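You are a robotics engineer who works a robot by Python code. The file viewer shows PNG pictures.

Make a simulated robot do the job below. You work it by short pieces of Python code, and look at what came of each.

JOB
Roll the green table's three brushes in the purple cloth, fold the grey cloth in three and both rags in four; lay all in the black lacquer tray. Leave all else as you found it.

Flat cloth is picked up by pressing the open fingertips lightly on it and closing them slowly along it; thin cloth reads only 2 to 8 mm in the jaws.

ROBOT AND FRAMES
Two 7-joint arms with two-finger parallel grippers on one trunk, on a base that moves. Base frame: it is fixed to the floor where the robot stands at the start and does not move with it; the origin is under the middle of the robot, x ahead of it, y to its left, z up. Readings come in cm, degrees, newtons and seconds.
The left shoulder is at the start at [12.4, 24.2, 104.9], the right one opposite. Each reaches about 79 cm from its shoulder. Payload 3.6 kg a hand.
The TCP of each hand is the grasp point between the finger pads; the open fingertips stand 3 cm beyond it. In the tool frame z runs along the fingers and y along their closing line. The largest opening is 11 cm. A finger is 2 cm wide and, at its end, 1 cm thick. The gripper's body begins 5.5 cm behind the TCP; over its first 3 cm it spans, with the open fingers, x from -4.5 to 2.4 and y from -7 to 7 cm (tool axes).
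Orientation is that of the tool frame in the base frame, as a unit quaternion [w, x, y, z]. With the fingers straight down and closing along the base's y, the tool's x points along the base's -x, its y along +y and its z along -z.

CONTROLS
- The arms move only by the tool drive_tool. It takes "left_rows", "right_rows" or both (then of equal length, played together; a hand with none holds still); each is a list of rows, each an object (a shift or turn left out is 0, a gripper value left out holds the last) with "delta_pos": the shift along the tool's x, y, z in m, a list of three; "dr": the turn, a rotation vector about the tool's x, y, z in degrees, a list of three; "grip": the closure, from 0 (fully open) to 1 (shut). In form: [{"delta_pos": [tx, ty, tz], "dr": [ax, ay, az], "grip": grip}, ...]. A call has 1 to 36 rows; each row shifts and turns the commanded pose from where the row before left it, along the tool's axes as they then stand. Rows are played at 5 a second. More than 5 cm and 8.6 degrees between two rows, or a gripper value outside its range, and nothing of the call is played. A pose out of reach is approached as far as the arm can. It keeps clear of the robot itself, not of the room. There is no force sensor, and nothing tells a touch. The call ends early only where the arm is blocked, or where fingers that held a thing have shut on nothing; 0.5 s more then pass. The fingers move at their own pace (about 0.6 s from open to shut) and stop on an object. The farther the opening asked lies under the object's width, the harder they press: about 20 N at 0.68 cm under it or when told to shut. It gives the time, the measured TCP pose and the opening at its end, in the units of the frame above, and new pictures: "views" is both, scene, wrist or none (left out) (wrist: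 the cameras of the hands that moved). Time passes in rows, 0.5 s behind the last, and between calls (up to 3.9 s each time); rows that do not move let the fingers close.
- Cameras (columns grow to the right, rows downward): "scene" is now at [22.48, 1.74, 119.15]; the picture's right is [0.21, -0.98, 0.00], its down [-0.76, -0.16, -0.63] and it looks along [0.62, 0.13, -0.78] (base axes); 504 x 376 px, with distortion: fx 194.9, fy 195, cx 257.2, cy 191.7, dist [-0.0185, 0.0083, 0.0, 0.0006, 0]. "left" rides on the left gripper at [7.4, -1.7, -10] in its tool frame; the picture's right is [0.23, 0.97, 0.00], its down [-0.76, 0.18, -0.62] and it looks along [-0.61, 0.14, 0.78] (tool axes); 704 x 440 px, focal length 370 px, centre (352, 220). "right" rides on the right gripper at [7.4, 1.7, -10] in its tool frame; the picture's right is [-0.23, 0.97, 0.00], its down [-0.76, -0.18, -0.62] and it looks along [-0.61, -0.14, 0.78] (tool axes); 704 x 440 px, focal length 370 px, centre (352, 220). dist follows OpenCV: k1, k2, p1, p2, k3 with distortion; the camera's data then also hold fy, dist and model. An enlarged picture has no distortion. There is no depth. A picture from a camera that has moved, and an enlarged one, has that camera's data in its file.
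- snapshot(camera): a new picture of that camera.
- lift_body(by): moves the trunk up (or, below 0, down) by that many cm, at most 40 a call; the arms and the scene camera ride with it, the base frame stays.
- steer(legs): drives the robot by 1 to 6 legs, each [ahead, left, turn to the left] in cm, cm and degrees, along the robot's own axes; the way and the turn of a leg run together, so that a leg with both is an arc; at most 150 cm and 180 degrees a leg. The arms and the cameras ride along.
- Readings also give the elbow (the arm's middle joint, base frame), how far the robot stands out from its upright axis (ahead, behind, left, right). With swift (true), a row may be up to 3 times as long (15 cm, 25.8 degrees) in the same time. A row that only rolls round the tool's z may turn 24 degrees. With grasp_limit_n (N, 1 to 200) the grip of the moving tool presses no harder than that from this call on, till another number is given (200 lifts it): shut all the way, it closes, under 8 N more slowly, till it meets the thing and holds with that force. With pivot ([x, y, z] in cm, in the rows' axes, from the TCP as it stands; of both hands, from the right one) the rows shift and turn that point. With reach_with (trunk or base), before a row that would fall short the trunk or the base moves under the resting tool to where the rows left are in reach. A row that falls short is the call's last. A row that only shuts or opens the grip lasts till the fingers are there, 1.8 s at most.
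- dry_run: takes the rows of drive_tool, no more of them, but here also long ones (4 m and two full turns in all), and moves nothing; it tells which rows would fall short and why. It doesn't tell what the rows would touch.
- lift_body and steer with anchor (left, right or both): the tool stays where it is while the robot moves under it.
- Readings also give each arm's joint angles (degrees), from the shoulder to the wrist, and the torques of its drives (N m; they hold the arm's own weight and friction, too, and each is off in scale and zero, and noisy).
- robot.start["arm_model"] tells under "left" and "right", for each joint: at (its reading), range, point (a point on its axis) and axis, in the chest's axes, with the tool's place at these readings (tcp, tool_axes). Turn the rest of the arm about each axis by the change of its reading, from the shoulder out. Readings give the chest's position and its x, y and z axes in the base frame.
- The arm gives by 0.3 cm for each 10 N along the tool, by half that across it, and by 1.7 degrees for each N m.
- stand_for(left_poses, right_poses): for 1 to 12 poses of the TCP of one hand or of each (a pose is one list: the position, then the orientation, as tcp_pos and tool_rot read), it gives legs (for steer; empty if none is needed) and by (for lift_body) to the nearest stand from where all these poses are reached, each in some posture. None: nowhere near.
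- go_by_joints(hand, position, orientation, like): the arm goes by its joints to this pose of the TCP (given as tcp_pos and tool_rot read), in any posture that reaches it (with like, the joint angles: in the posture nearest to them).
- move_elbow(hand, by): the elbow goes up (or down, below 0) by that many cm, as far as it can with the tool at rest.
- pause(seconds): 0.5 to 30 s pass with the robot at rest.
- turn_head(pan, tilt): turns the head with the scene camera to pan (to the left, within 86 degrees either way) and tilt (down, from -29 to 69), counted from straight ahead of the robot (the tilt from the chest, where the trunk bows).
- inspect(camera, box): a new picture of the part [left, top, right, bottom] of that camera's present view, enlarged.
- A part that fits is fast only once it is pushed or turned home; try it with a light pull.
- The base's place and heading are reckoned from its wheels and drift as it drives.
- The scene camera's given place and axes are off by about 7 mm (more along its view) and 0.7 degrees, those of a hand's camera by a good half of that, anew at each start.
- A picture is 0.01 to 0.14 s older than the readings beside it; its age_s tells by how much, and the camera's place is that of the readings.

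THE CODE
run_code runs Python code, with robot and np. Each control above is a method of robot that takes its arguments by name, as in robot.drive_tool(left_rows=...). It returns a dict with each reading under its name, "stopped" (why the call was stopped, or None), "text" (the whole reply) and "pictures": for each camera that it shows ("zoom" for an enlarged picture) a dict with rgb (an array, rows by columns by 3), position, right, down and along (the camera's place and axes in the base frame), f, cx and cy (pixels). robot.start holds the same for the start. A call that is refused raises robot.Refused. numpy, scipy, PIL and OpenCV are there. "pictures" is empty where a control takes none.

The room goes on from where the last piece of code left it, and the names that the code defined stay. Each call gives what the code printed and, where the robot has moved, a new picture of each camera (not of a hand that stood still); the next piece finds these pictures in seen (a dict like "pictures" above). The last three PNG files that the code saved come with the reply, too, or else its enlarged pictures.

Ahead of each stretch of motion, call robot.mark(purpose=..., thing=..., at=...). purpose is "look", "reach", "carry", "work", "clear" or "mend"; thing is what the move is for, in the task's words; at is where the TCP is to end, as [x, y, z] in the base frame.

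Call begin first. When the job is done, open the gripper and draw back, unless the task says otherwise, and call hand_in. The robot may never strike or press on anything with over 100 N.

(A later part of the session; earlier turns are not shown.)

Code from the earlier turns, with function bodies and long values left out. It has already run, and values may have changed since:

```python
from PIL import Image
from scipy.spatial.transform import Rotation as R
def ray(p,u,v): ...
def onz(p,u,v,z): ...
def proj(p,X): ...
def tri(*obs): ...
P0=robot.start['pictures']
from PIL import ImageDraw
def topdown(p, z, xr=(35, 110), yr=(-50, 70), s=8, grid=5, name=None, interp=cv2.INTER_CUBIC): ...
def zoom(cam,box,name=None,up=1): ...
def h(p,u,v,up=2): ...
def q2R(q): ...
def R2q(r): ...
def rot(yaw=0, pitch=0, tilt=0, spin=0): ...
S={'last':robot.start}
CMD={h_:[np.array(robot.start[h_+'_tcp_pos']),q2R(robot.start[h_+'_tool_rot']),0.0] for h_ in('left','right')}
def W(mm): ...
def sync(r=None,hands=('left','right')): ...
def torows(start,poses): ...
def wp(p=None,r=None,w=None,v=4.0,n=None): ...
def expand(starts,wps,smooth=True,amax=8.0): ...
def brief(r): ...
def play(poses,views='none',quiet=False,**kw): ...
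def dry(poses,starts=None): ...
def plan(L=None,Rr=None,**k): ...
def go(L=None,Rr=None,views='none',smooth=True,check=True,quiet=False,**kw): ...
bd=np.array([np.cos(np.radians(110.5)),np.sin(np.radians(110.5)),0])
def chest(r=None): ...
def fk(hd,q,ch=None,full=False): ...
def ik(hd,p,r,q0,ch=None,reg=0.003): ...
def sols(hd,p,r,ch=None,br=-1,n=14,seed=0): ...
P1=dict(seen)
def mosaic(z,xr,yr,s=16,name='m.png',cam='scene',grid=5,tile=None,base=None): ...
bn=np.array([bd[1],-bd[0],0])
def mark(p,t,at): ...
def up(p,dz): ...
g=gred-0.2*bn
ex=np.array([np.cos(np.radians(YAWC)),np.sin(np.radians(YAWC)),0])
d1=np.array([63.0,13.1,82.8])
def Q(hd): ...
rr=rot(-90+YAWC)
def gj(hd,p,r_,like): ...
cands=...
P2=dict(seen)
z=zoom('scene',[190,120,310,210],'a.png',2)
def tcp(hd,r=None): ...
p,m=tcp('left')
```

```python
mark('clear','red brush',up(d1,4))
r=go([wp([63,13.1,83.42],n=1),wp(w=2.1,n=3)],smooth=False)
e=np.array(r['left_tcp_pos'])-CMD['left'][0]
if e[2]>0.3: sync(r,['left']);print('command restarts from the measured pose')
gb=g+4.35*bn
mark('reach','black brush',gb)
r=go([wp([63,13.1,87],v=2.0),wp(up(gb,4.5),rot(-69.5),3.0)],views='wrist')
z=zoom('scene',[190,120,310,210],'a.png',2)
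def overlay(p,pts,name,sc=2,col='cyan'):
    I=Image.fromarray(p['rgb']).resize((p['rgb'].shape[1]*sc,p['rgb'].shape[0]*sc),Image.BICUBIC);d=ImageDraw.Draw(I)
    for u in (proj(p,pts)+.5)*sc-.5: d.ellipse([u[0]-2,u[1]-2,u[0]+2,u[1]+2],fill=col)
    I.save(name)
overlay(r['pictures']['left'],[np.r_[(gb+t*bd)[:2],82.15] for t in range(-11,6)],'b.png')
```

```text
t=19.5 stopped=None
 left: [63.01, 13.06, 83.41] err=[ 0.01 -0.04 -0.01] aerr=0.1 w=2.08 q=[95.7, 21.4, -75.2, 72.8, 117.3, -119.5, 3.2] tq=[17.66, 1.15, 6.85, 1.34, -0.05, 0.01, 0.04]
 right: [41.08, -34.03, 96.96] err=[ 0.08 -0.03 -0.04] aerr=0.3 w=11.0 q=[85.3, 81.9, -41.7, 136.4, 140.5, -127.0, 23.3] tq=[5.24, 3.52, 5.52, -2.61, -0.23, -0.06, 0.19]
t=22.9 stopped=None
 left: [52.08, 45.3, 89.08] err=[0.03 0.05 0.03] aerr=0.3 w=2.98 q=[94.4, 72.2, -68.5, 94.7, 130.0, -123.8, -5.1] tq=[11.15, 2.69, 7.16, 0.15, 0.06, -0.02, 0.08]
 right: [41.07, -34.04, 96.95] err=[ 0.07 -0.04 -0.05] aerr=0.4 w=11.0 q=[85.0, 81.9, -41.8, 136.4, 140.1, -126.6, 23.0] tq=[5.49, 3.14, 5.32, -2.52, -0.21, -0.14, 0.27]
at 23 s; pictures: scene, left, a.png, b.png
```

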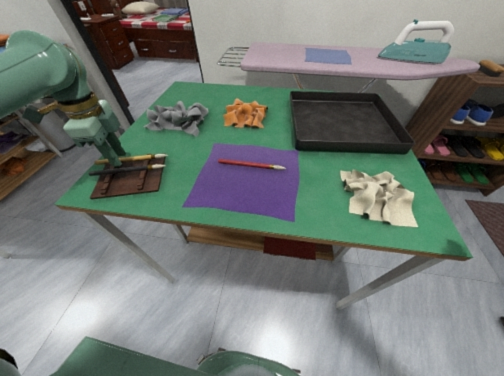

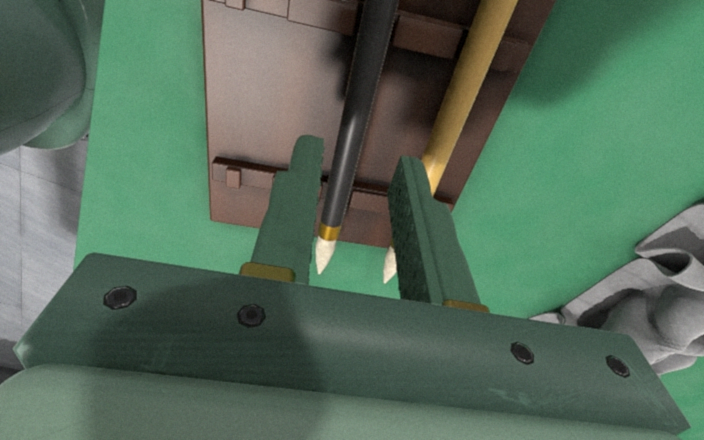

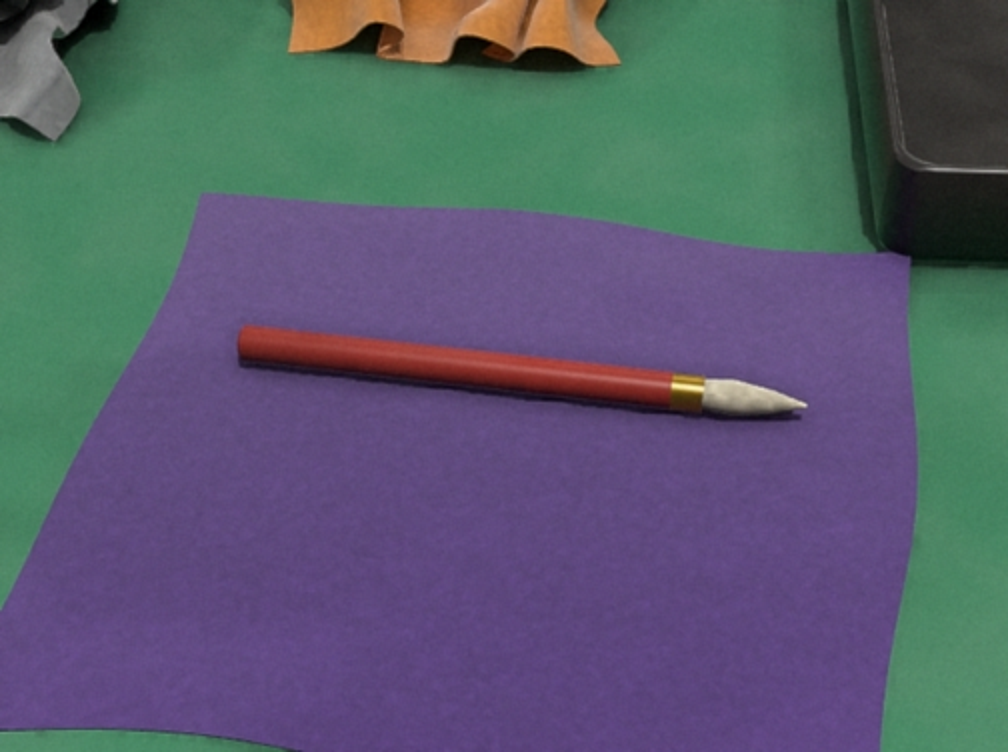

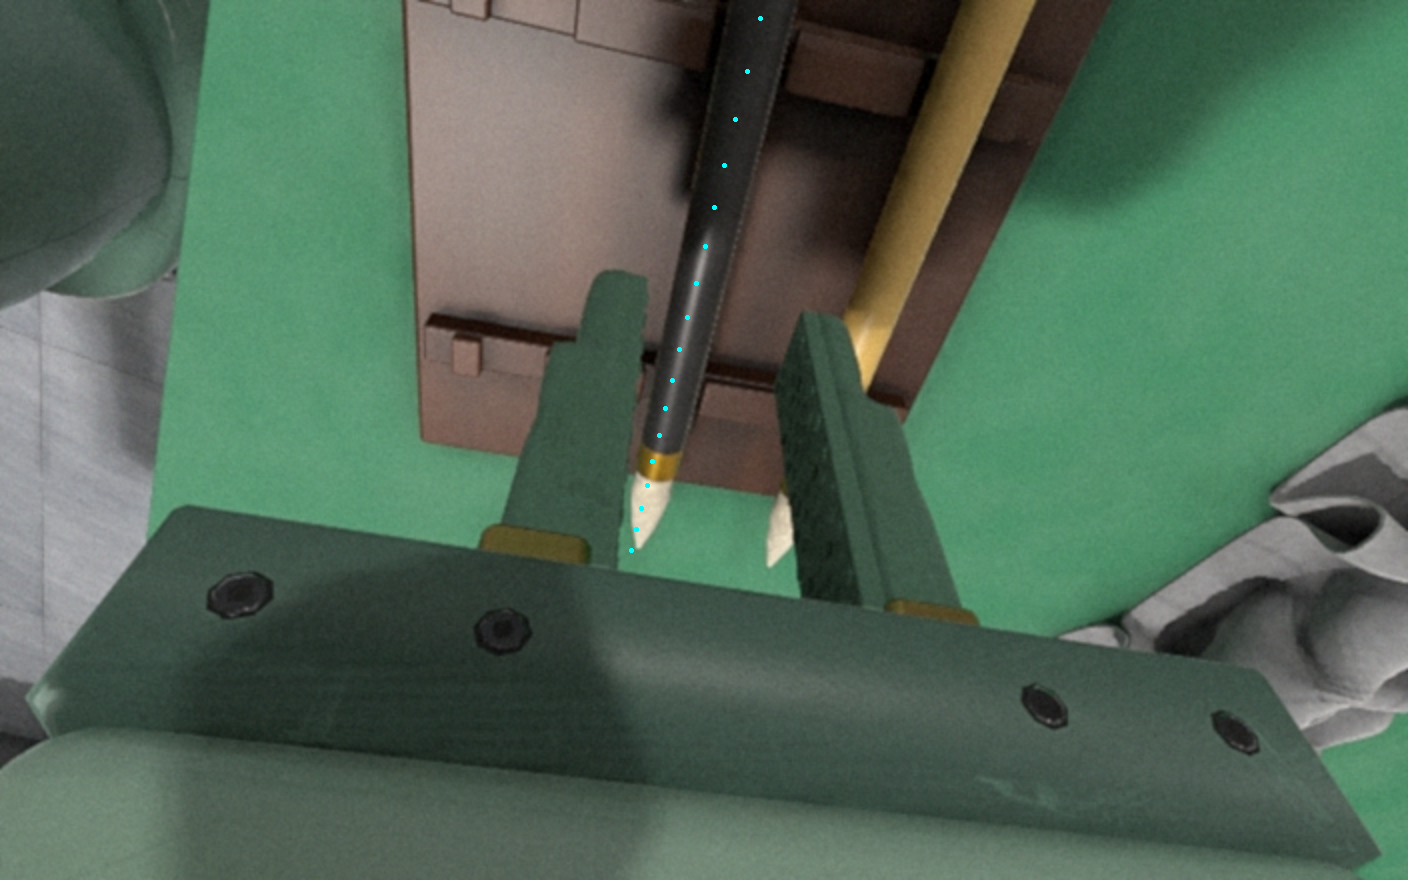

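```python
gb=gb+0.05*bn;gb[2]=84.75
mark('reach','black brush',gb)
go([wp(gb,v=2.2),wp(w=0.3,n=3)],smooth=False,quiet=True)
d2=d1+2.5*ex;d2[2]=83.5
mark('carry','black brush',d2)
go([wp(up(gb,3.5),v=2.5),wp(up(d2,3.5),rr),wp(d2,v=1.2)])
gy=gb+4.37*bn
mark('clear','black brush',up(d2,4))
go([wp(d2+0.3*ex,w=2.0,n=3),wp(up(d2+0.3*ex,3.5),v=2.0)],smooth=False,quiet=True)
mark('reach','yellow brush',gy)
r=go([wp(up(gy,4.3),rot(-69.5),3.0)],views='wrist')
z=zoom('scene',[190,120,310,210],'a.png',2)
overlay(r['pictures']['left'],[np.r_[(gy+t*bd)[:2],82.15] for t in range(-11,6)],'b.png')
```

```text
t=28.8 stopped=None
 left: [65.51, 13.31, 83.47] err=[ 0.01  0.07 -0.03] aerr=0.3 w=1.23 q=[96.0, 17.4, -73.6, 62.8, 115.2, -119.1, -3.1] tq=[17.9, 0.65, 6.28, 1.8, 0.08, -0.05, 0.04]
 right: [41.08, -34.02, 96.96] err=[ 0.08 -0.02 -0.04] aerr=0.3 w=11.0 q=[85.0, 81.9, -41.8, 136.4, 140.1, -126.6, 23.1] tq=[5.07, 3.46, 5.89, -2.68, -0.24, -0.06, 0.2]
t=32.7 stopped=None
 left: [56.22, 46.89, 89.06] err=[0.03 0.1  0.01] aerr=0.4 w=2.92 q=[95.8, 64.8, -68.1, 81.0, 127.8, -125.8, -10.9] tq=[13.01, 2.51, 6.84, 0.57, -0.12, -0.08, 0.03]
 right: [41.08, -34.04, 96.94] err=[ 0.08 -0.04 -0.06] aerr=0.4 w=11.0 q=[85.0, 81.9, -41.8, 136.4, 140.1, -126.6, 23.1] tq=[5.65, 3.15, 5.79, -2.46, -0.21, -0.13, 0.22]
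at 33 s; pictures: scene, left, a.png, b.png
```

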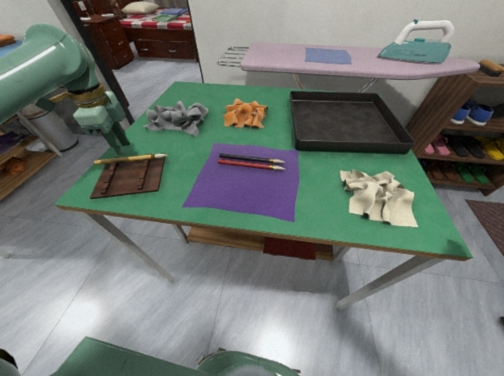

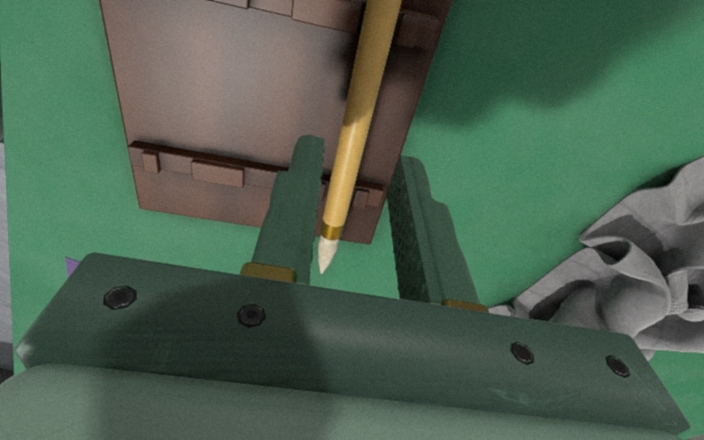

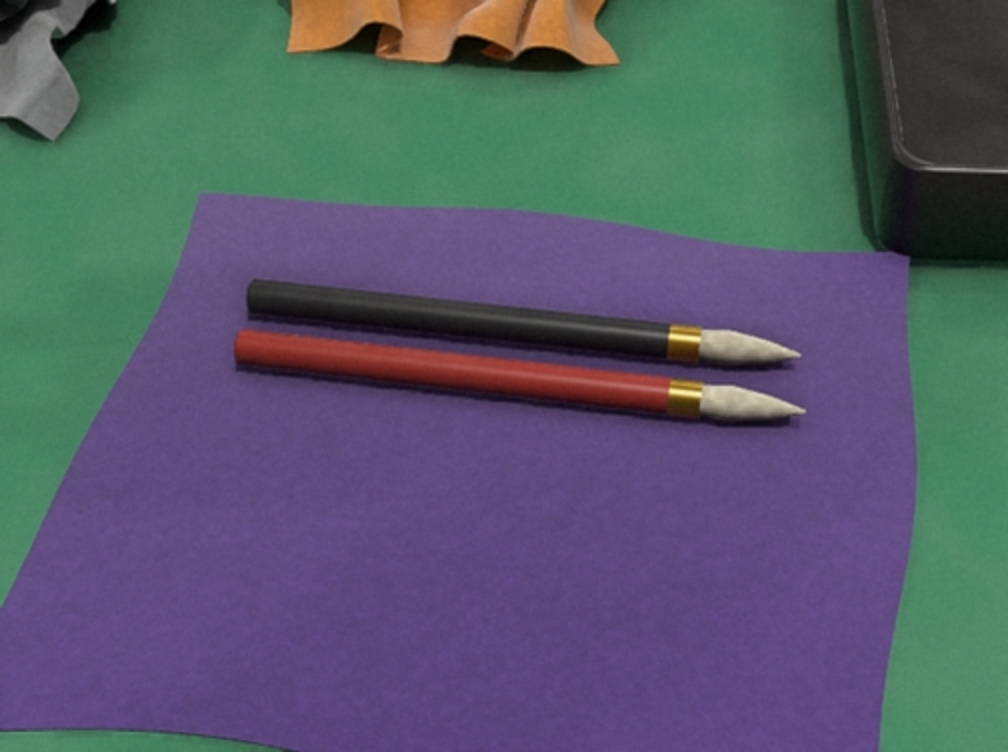

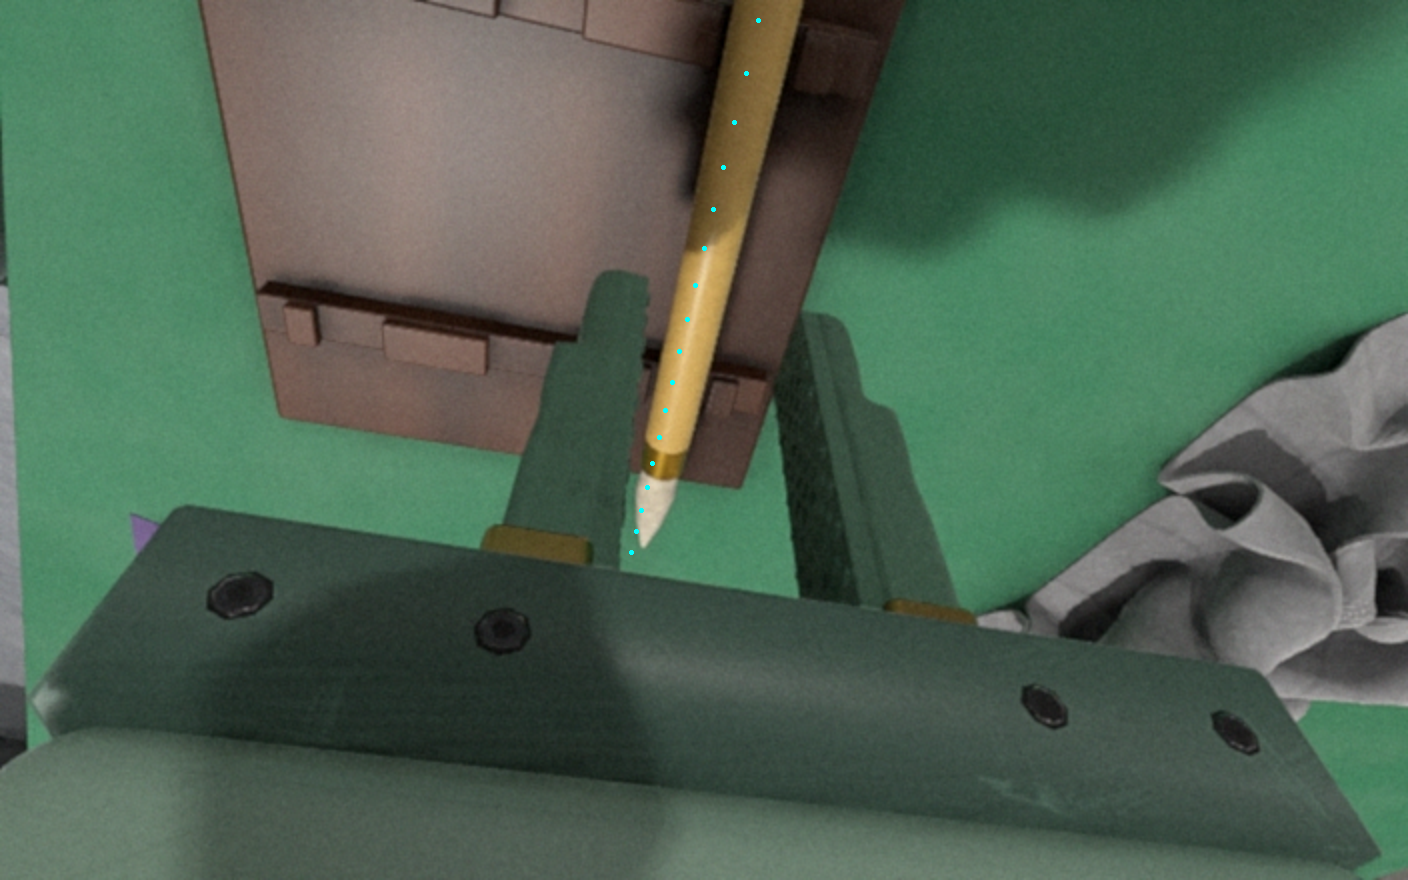

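```python
gy=gy+0.15*bn;gy[2]=84.75
mark('reach','yellow brush',gy)
go([wp(gy,v=2.2),wp(w=0.3,n=3)],smooth=False,quiet=True)
d3a=d1+5.3*ex;d3a[2]=83.6; d3=d1+3.55*ex;d3[2]=83.5
mark('carry','yellow brush',d3)
go([wp(up(gy,3.5),v=2.5),wp(up(d3a,3.5),rr),wp(d3a,v=1.2),wp(d3,v=0.5)])
mark('clear','yellow brush',[62,20,92])
go([wp(d3+0.3*ex,w=2.0,n=3),wp(up(d3+0.3*ex,3.5),v=2.0),wp([60,19,92],w=3.5)],smooth=False,quiet=True)
z=zoom('scene',[190,120,310,210],'a.png',2)
```

```text
t=39.1 stopped=None
 left: [66.6, 13.38, 83.45] err=[ 0.06  0.08 -0.05] aerr=0.1 w=1.23 q=[96.4, 15.5, -73.2, 58.2, 114.1, -118.7, -6.2] tq=[18.85, 0.55, 5.92, 2.24, 0.07, -0.03, 0.11]
 right: [41.09, -34.03, 96.95] err=[ 0.09 -0.03 -0.05] aerr=0.3 w=11.0 q=[85.0, 81.9, -41.8, 136.4, 140.1, -126.6, 23.1] tq=[5.34, 3.31, 5.6, -2.5, -0.25, -0.11, 0.24]
at 41 s; pictures: scene, left, a.png
```

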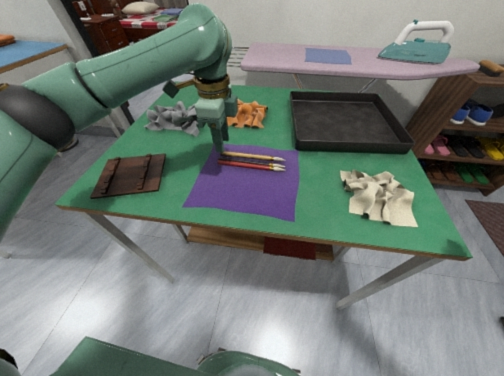

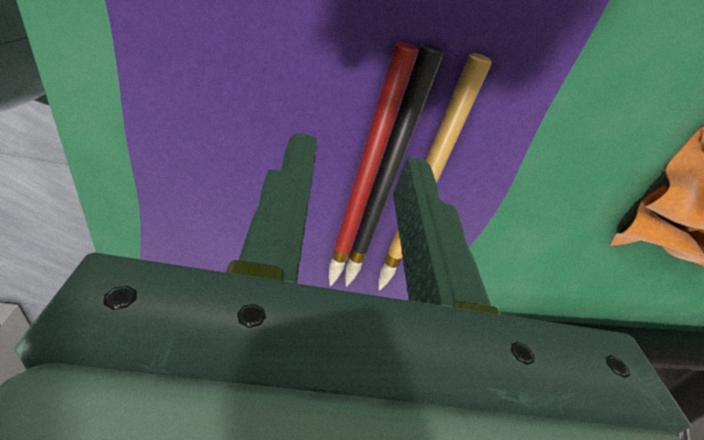

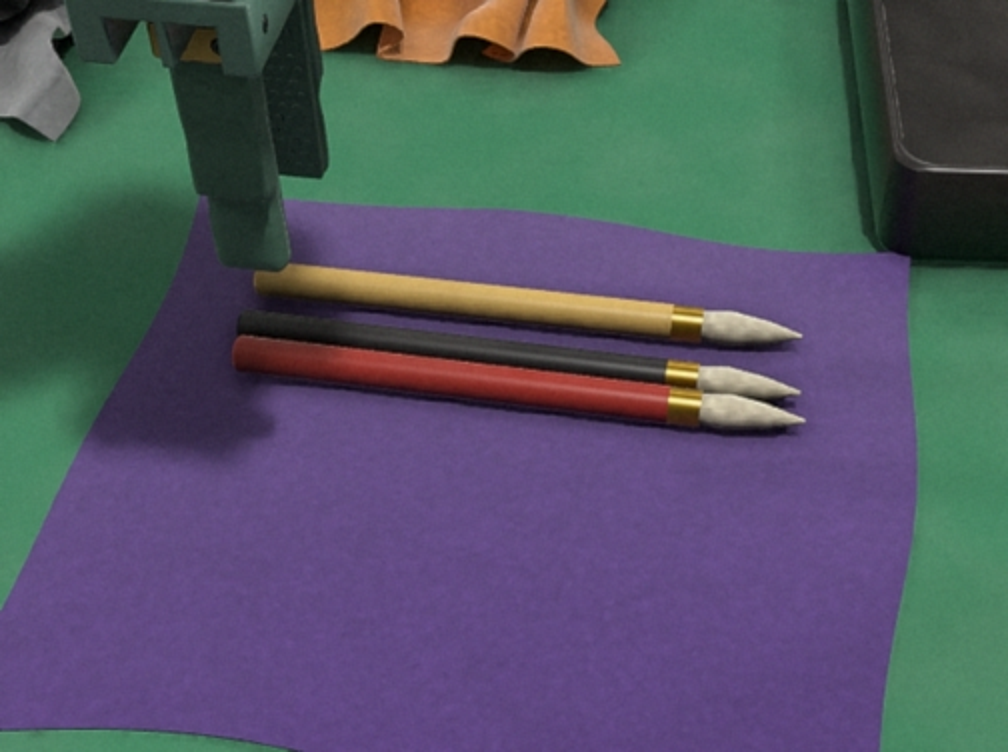

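```python
for nm,p,uv in [('scene knee',P1['scene'],(250,354)),('scene base',P1['scene'],(87,338)),('left knee',P1['left'],(113,75)),('left lower',P1['left'],(150,40)),('left2 knee',P2['left'],(82,60)),('left2 lower',P2['left'],(96,60)),('chest',seen['left'],(48,95))]:
    print(nm,[onz(p,*uv,z_) for z_ in (100,80,70,60,45,30)])
def chs(dx=0,dy=0,dth=0,dz=0):
    c,A=chest();Rz=R.from_euler('z',dth,degrees=True).as_matrix();return (Rz@c+np.array([dx,dy,dz]),Rz@A)
for dx in (8,13):
  ch=chs(dx,11,3.3)
  for hd,y,yaw in(('left',19.5,-90),('right',6,90)):
    q=np.array([95,40,-75,90,120,-115,0.])
    for x,pt in((72,0),(64,0),(64,-25),(64,50),(58,-25),(58,55),(50,55)):
        rr_=rot(3.3,pt,0,yaw);q2,e=ik(hd,np.array([x,y,80.5])-3*rr_.apply([0,0,1]),rr_,q,ch);print(dx,hd,x,pt,q2.round(),round(e,2))
```

```text
scene knee [array([ 22.05,   2.2 , 100.  ]), array([21.64,  2.71, 80.  ]), array([21.44,  2.96, 70.  ]), array([21.23,  3.21, 60.  ]), array([20.92,  3.59, 45.  ]), array([20.61,  3.97, 30.  ])]
scene base [array([ 20.24,  15.07, 100.  ]), array([17.94, 28.99, 80.  ]), array([16.79, 35.95, 70.  ]), array([15.64, 42.91, 60.  ]), array([13.91, 53.35, 45.  ]), array([12.19, 63.79, 30.  ])]
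left knee [array([ 43.74,  49.72, 100.  ]), array([36.68, 37.45, 80.  ]), array([33.15, 31.32, 70.  ]), array([29.62, 25.18, 60.  ]), array([24.32, 15.98, 45.  ]), array([19.03,  6.78, 30.  ])]
left lower [array([ 43.77,  49.79, 100.  ]), array([37.87, 40.36, 80.  ]), array([34.92, 35.64, 70.  ]), array([31.98, 30.92, 60.  ]), array([27.56, 23.84, 45.  ]), array([23.13, 16.76, 30.  ])]
left2 knee [array([ 44.52,  41.79, 100.  ]), array([38.11, 31.99, 80.  ]), array([34.91, 27.09, 70.  ]), array([31.7 , 22.19, 60.  ]), array([26.89, 14.84, 45.  ]), array([22.08,  7.48, 30.  ])]
left2 lower [array([ 44.59,  41.82, 100.  ]), array([38.75, 32.23, 80.  ]), array([35.83, 27.43, 70.  ]), array([32.91, 22.64, 60.  ]), array([28.53, 15.45, 45.  ]), array([24.15,  8.25, 30.  ])]
chest [array([ 56.38,  25.  , 100.  ]), array([42.66, 13.37, 80.  ]), array([35.8 ,  7.56, 70.  ]), array([28.94,  1.75, 60.  ]), array([18.65, -6.97, 45.  ]), array([  8.36, -15.69,  30.  ])]
8 left 72 0 [  99.    6.  -79.   57.  116. -116.   -2.] 0.0
8 left 64 0 [  98.   17.  -83.   86.  120. -116.   16.] 0.0
8 left 64 -25 [ 100.    5.  -85.   51.  151. -135.    8.] 0.01
8 left 64 50 [  82.   24.  -86.  121.   58. -121.   40.] 0.0
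8 left 58 -25 [ 101.   15.  -89.   75.  150. -125.   16.] 0.0
8 left 58 55 [  74.   23.  -88.  132.   57. -140.   53.] 0.0
8 left 50 55 [ 108.    6. -122.  143.   93. -152.  113.] 0.01
8 right 72 0 [  98.   14.  -78.   66.  117. -117.   -1.] 0.0
8 right 64 0 [  98.   23.  -82.   91.  121. -116.   16.] 0.0
8 right 64 -25 [ 101.   11.  -87.   59.  151. -133.    8.] 0.0
8 right 64 50 [  80.   29.  -85.  126.   57. -120.   38.] 0.0
8 right 58 -25 [ 101.   19.  -90.   81.  150. -124.   16.] 0.0
8 right 58 55 [  73.   28.  -88.  136.   56. -140.   52.] 0.0
8 right 50 55 [ 112.    1. -126.  143.   95. -148.  118.] 1.02
13 left 72 0 [  98.   14.  -81.   76.  119. -116.   10.] 0.0
13 left 64 0 [  99.   22.  -85.   99.  121. -114.   25.] 0.0
13 left 64 -25 [ 101.   14.  -89.   72.  150. -126.   15.] 0.0
13 left 64 50 [  78.   24.  -87.  130.   64. -136.   51.] 0.0
13 left 58 -25 [ 101.   20.  -90.   91.  148. -118.   21.] 0.0
13 left 58 55 [  79.   21.  -98.  139.   78. -163.   84.] 0.03
13 left 50 55 [ 123.  -20. -129.  143.  104. -136.  132.] 1.71
13 right 72 0 [  98.   20.  -81.   83.  120. -116.   10.] 0.0
13 right 64 0 [  99.   26.  -85.  104.  121. -114.   25.] 0.0
13 right 64 -25 [ 101.   18.  -89.   77.  150. -125.   15.] 0.0
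13 right 64 50 [  77.   28.  -86.  134.   63. -135.   50.] 0.0
13 right 58 -25 [ 101.   23.  -90.   95.  148. -118.   22.] 0.0
13 right 58 55 [  84.   22. -104.  143.   81. -163.   90.] 0.03
13 right 50 55 [ 123.  -22. -130.  143.  108. -139.  136.] 2.3
at 41 s; pictures: none, as the robot has not moved
```

```python
def drive(legs,**k):
    r=robot.steer(legs=legs,**k);S['last']=r;sync(r);print(r['stopped'],r['robot x, y, heading'],r['chest position']);brief(r);return r
mark('reach','purple cloth',[72,19.5,84])
r=drive([[6.0,10.2,3.2]])
r=robot.turn_head(pan=0,tilt=50);S['last']=r
mosaic(79.55,(42,82),(-8,34),s=24,name='m.png',tile=110);
```

```text
None [5.67, 10.73, 3.1] [16.2, 11.2, 105.47]
t=43.2 stopped=None
 left: [64.58, 32.91, 91.97] err=[0. 0. 0.] aerr=0.0 w=3.54 q=[105.3, 33.4, -76.2, 84.8, 133.7, -129.0, 10.5] tq=[16.57, 0.75, 7.36, 0.37, 0.04, -0.02, 0.04]
 right: [48.62, -21.05, 96.94] err=[0. 0. 0.] aerr=0.0 w=11.0 q=[85.0, 81.9, -41.8, 136.4, 140.1, -126.7, 23.1] tq=[5.43, 3.66, 5.64, -2.64, -0.18, -0.13, 0.24]
at 44 s; pictures: scene, right, left, m.png
```

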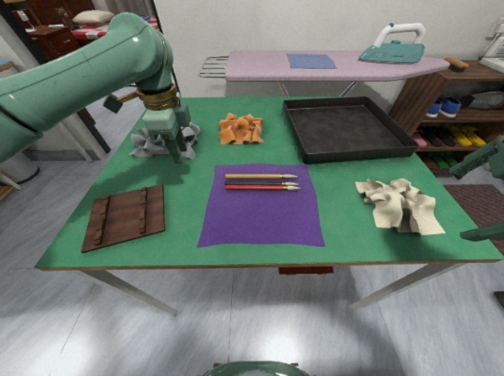

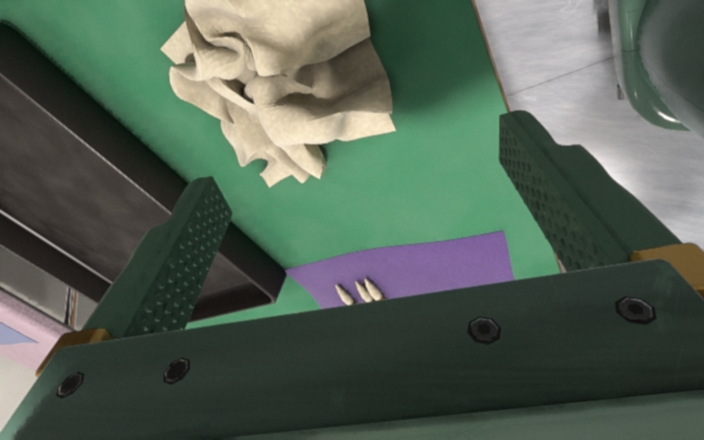

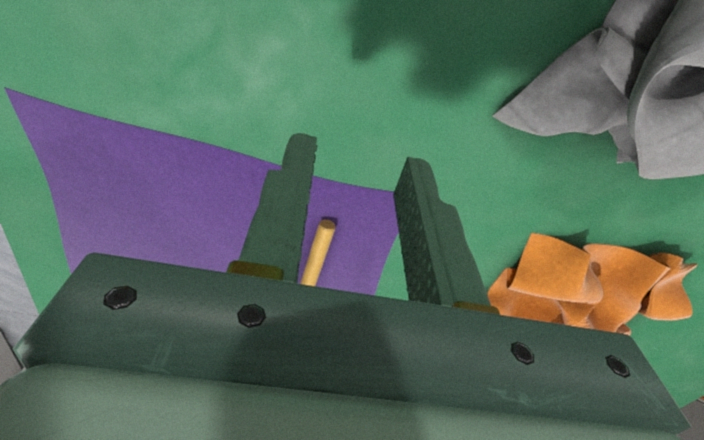

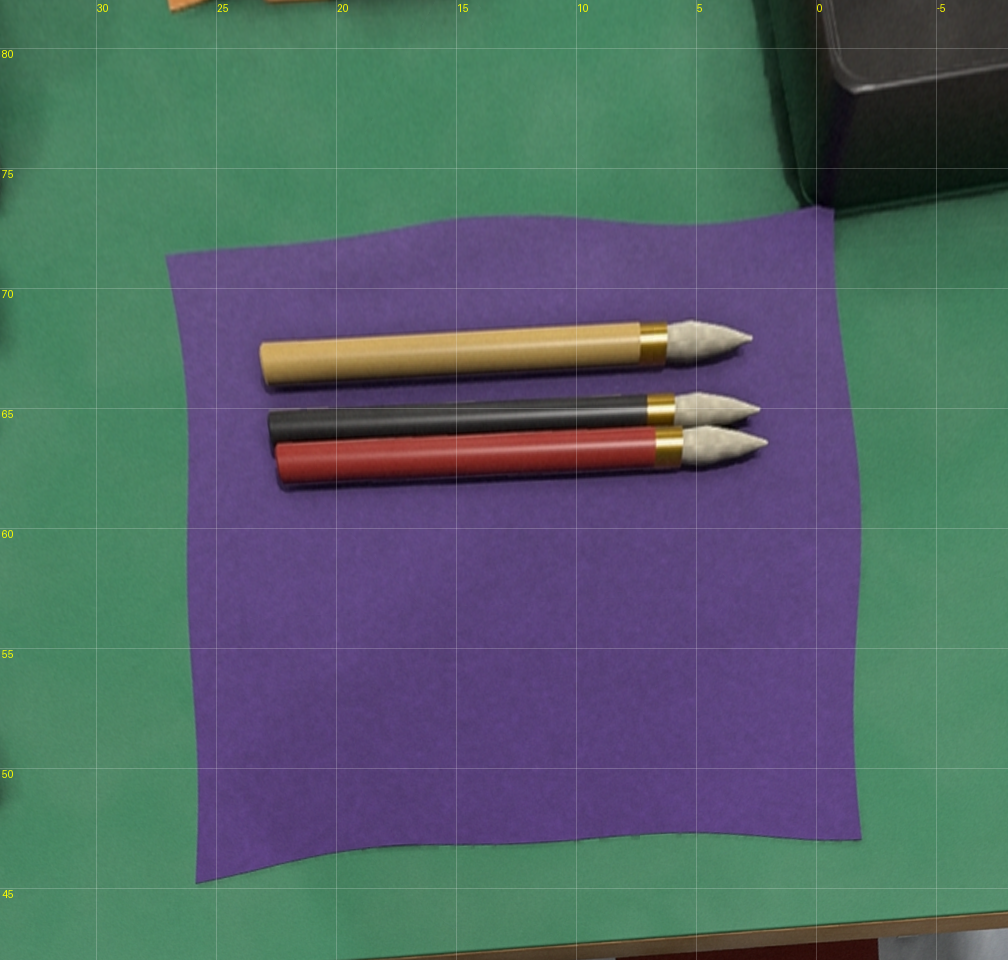

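```python
YAWC=3.0
ex=np.array([np.cos(np.radians(YAWC)),np.sin(np.radians(YAWC)),0]);ey=np.array([-ex[1],ex[0],0])
def RL(p=0,yaw=None,t=0): return rot(YAWC if yaw is None else yaw,p,t,-90)
def RR(p=0,yaw=None,t=0): return rot(YAWC if yaw is None else yaw,p,t,90)
pl=np.array([72.0-0.6-1.1,20.5,83.3]);pr=np.array([72.65-0.6-1.1,4.9,83.3])
mark('reach','purple cloth',pl)
r=go([wp(up(pl,4),RL(),2.2),wp(up(pl,1.2),v=1.5)],[wp(up(pr,5.5),RR(),2.2),wp(up(pr,1.2),v=1.5)],views='both')
def wz(name='w.png',box=(232,60,472,250),hands=('left','right')):
    ps=[zoom(hd,box) for hd in hands]
    Image.fromarray(np.hstack([p['rgb'] for p in ps])).save(name);return ps
ps=wz()
z=zoom('scene',[195,130,325,227],'a.png',2)
```

```text
t=48.4 stopped=None
 left: [70.27, 20.46, 84.48] err=[-0.03 -0.04 -0.02] aerr=0.0 w=2.34 q=[98.3, 7.6, -75.2, 56.7, 115.6, -119.0, -2.6] tq=[18.21, 0.11, 5.97, 1.67, -0.02, -0.04, 0.04]
 right: [70.95, 4.83, 84.57] err=[-0.   -0.07  0.07] aerr=0.3 w=2.2 q=[88.9, 8.8, -56.3, 61.8, 109.4, -135.6, 4.2] tq=[15.49, -0.38, 4.66, 2.41, 0.04, -0.13, 0.25]
at 48 s; pictures: scene, right, left, w.png, a.png
```

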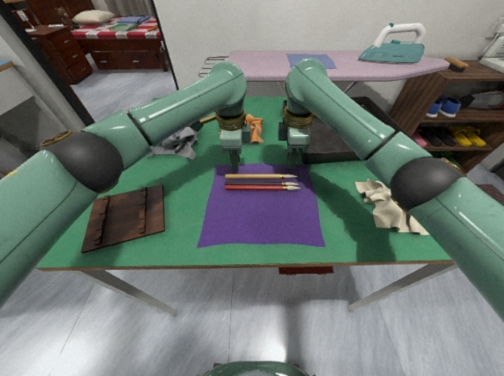

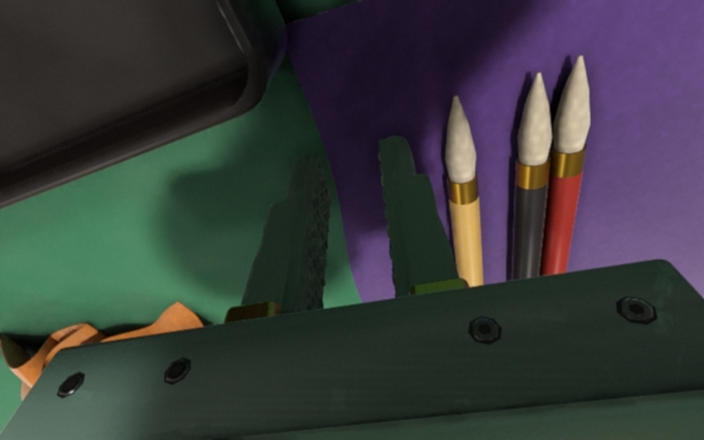

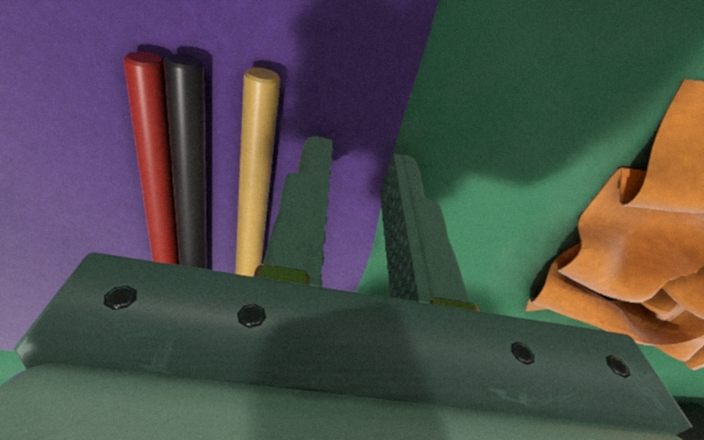

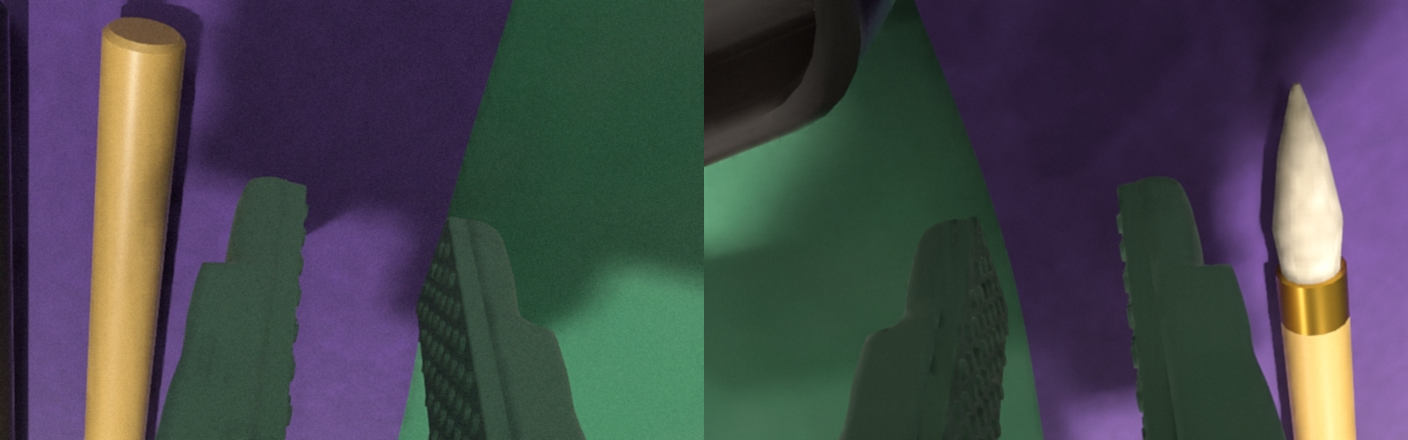

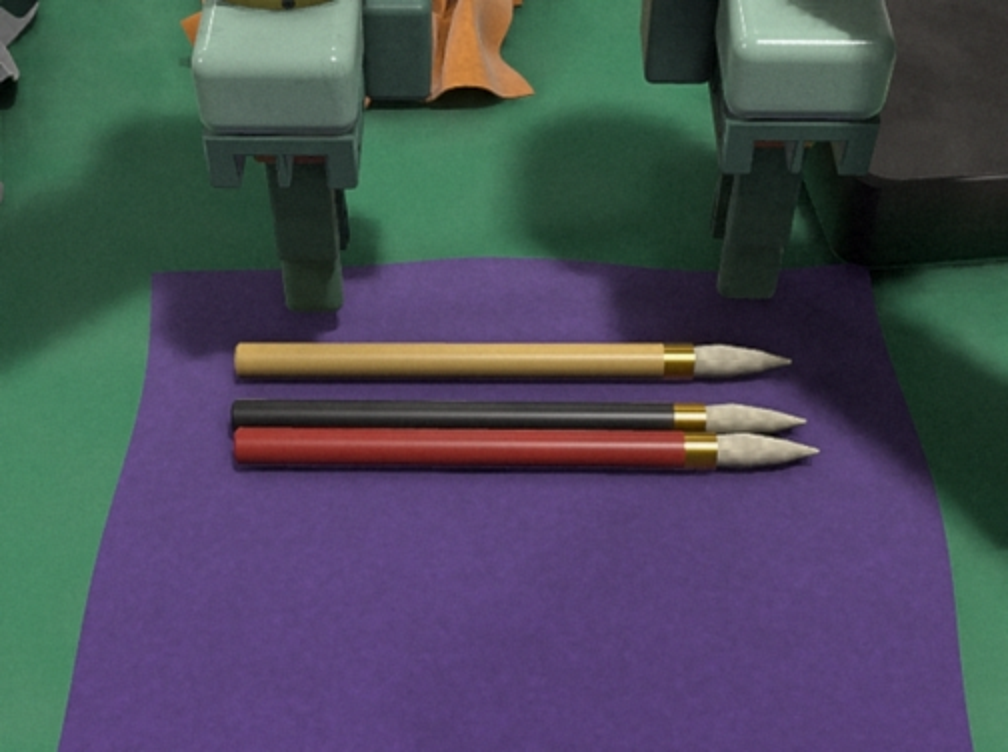

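```python
pl=pl-0.45*ex;pr=pr-0.7*ex;pl[2]=83.2;pr[2]=83.2
mark('reach','purple cloth',pl)
r=go([wp(up(pl,0.6),n=1),wp(pl,n=2)],[wp(up(pr,0.6),n=1),wp(pr,n=2)])
ps=wz()
```

```text
t=49.6 stopped=None
 left: [69.85, 20.4, 83.36] err=[-0.   -0.08  0.16] aerr=0.3 w=2.15 q=[96.8, 8.4, -75.4, 58.7, 114.2, -117.7, -2.4] tq=[16.11, 0.67, 4.87, 1.33, -0.09, -0.18, 0.07]
 right: [70.19, 4.88, 83.3] err=[-0.06  0.02  0.1 ] aerr=0.1 w=2.2 q=[87.0, 9.7, -56.7, 64.3, 108.5, -134.7, 4.4] tq=[15.3, -1.17, 5.27, 2.27, -0.04, -0.12, 0.25]
at 50 s; pictures: scene, right, left, w.png
```

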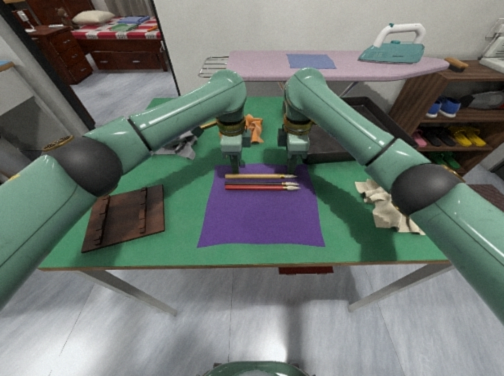

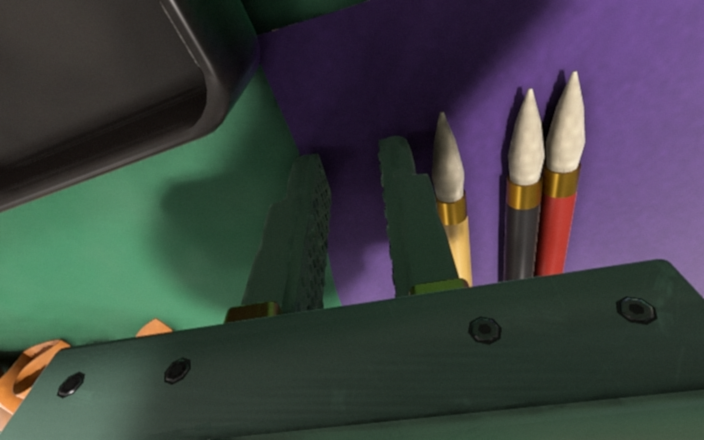

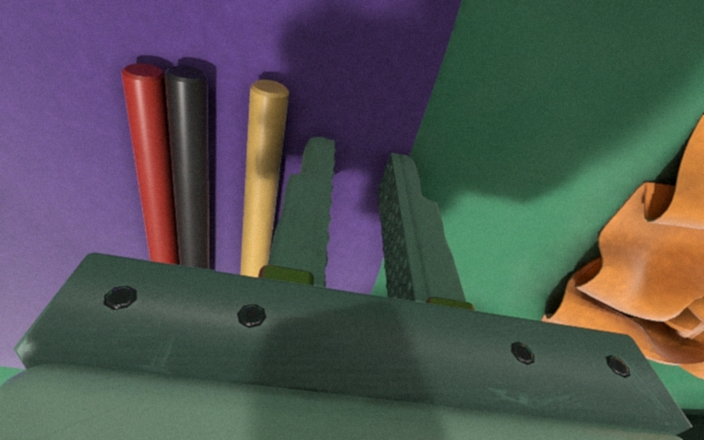

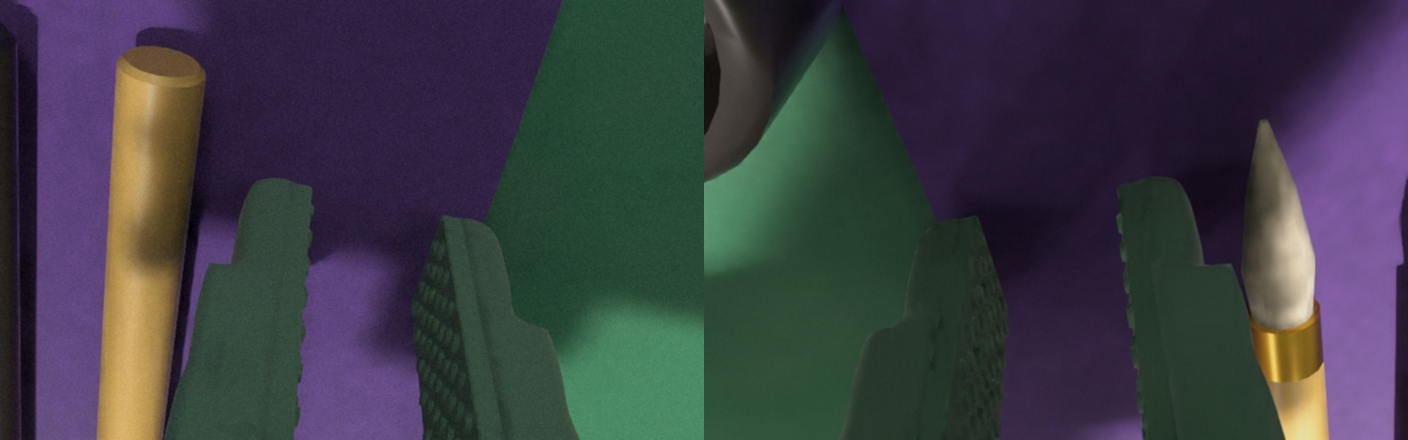

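```python
pr[2]=83.0
r=go([wp(pl,n=1)],[wp(pr,n=1)])
mark('work','purple cloth',pl-1.0*ex)
r=go([wp(pl-1.0*ex,w=0,n=6)],[wp(pr-1.0*ex,w=0,n=6)],smooth=False)
ps=wz()
z=zoom('scene',[195,130,325,227],'a.png',2)
```

```text
t=50.1 stopped=None
 left: [69.85, 20.4, 83.36] err=[-0.   -0.08  0.16] aerr=0.3 w=2.15 q=[96.8, 8.4, -75.4, 58.7, 114.2, -117.7, -2.4] tq=[15.88, 1.04, 4.77, 1.17, -0.04, -0.25, 0.05]
 right: [70.15, 4.86, 83.14] err=[-0.1  -0.    0.14] aerr=0.2 w=2.2 q=[86.7, 9.8, -56.7, 64.6, 108.3, -134.5, 4.3] tq=[15.09, -0.86, 5.57, 2.28, -0.09, -0.01, 0.17]
t=52.0 stopped=None
 left: [68.87, 20.37, 83.36] err=[ 0.02 -0.05  0.16] aerr=0.5 w=0.0 q=[96.5, 10.4, -75.9, 63.6, 114.7, -117.7, 0.6] tq=[15.37, -0.51, 5.22, 1.32, 0.32, -0.08, 0.03]
 right: [69.16, 4.77, 83.11] err=[-0.09 -0.04  0.11] aerr=0.1 w=0.0 q=[86.2, 11.5, -57.7, 68.6, 110.5, -135.3, 7.4] tq=[15.21, -1.49, 5.27, 1.8, -0.09, -0.07, 0.18]
at 52 s; pictures: scene, right, left, w.png, a.png
```

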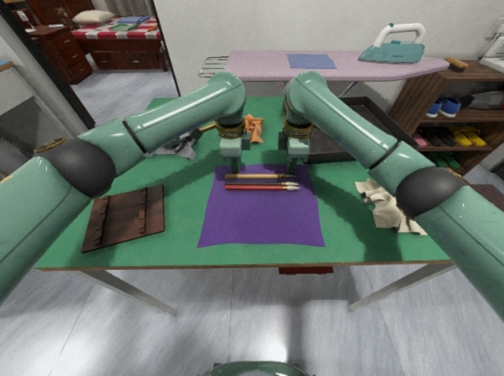

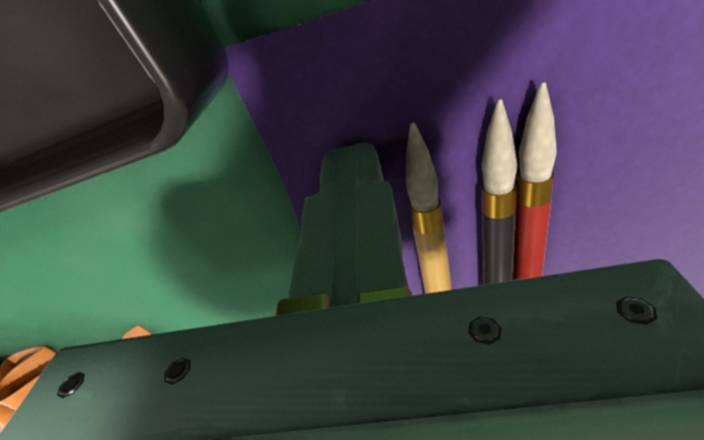

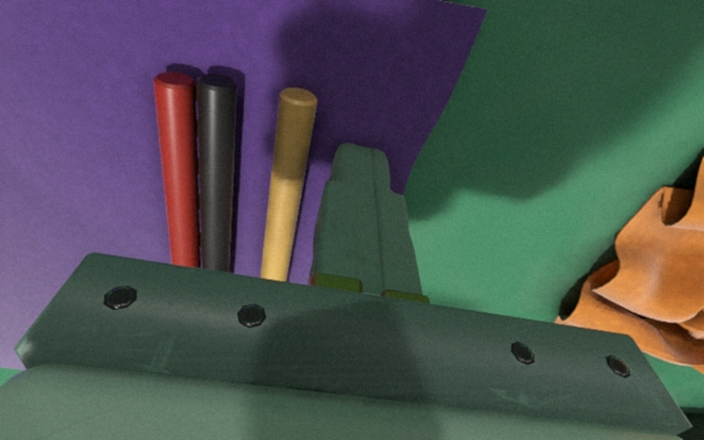

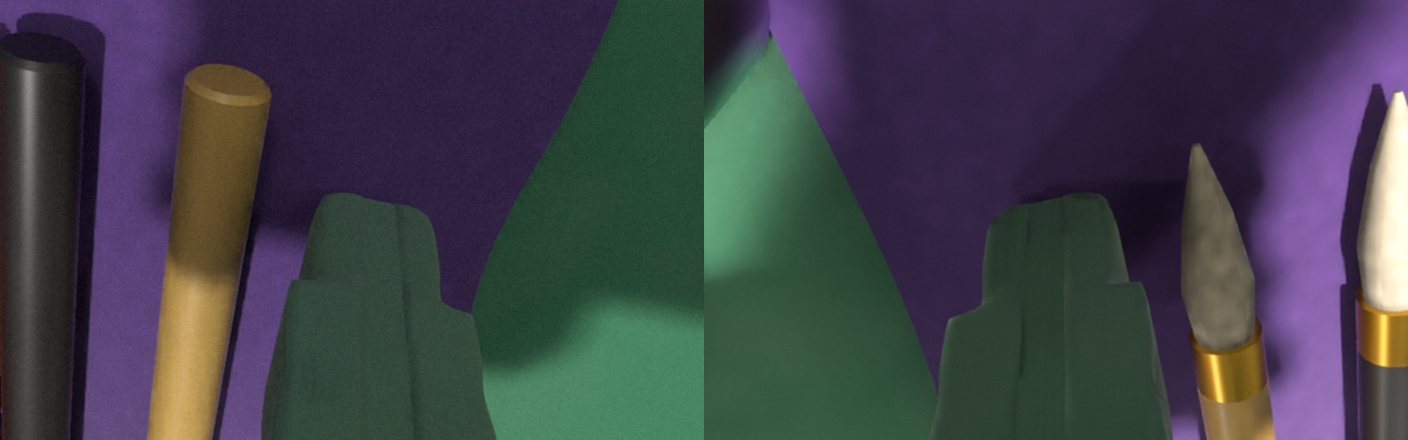

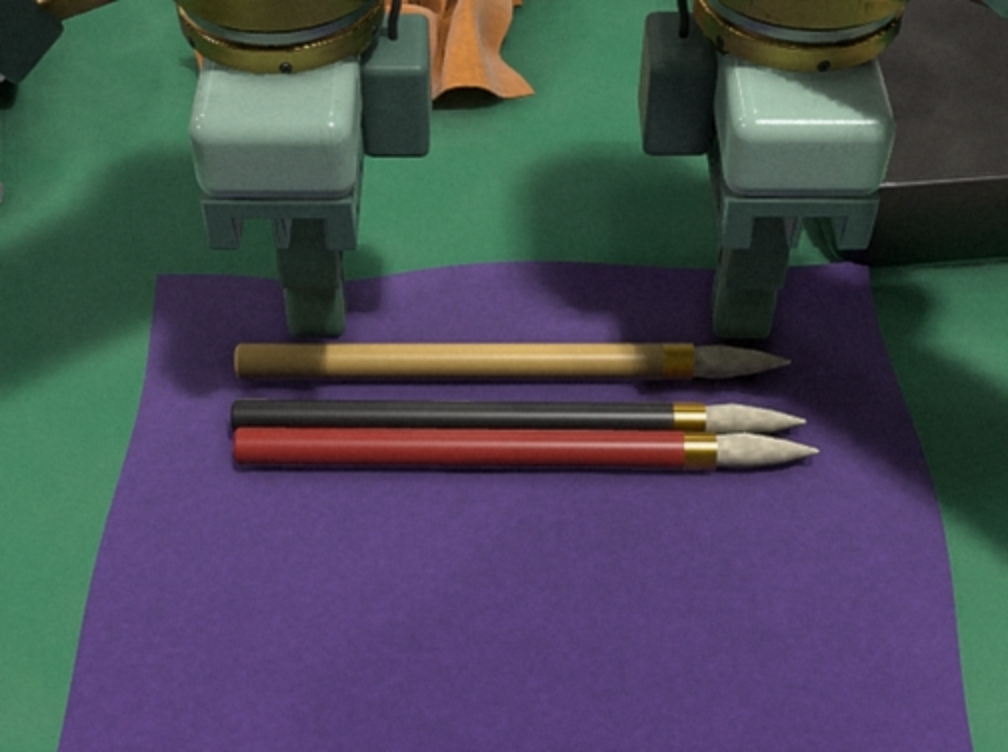

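```python
pl=np.array([68.85,20.4,83.0]);pr=np.array([69.15,4.85,82.7])
mark('mend','purple cloth',pl)
r=go([wp([68.85,20.4,83.85],n=1),wp(w=4.4,n=5),wp(pl,n=3)],[wp([69.15,4.85,83.6],n=1),wp(w=4.4,n=5),wp(pr,n=3)],smooth=False)
ps=wz()
```

```text
t=54.5 stopped=None
 left: [68.77, 20.36, 83.35] err=[-0.08 -0.04  0.35] aerr=0.4 w=4.39 q=[96.5, 10.2, -75.9, 63.2, 114.9, -117.9, 0.5] tq=[15.14, -0.29, 4.99, 0.78, -0.27, 0.17, 0.02]
 right: [69.01, 4.83, 82.93] err=[-0.14 -0.02  0.23] aerr=0.3 w=4.39 q=[85.8, 11.7, -57.8, 69.1, 109.9, -134.7, 7.3] tq=[14.47, -1.25, 4.96, 1.64, -0.1, -0.09, 0.23]
at 54 s; pictures: scene, right, left, w.png
```

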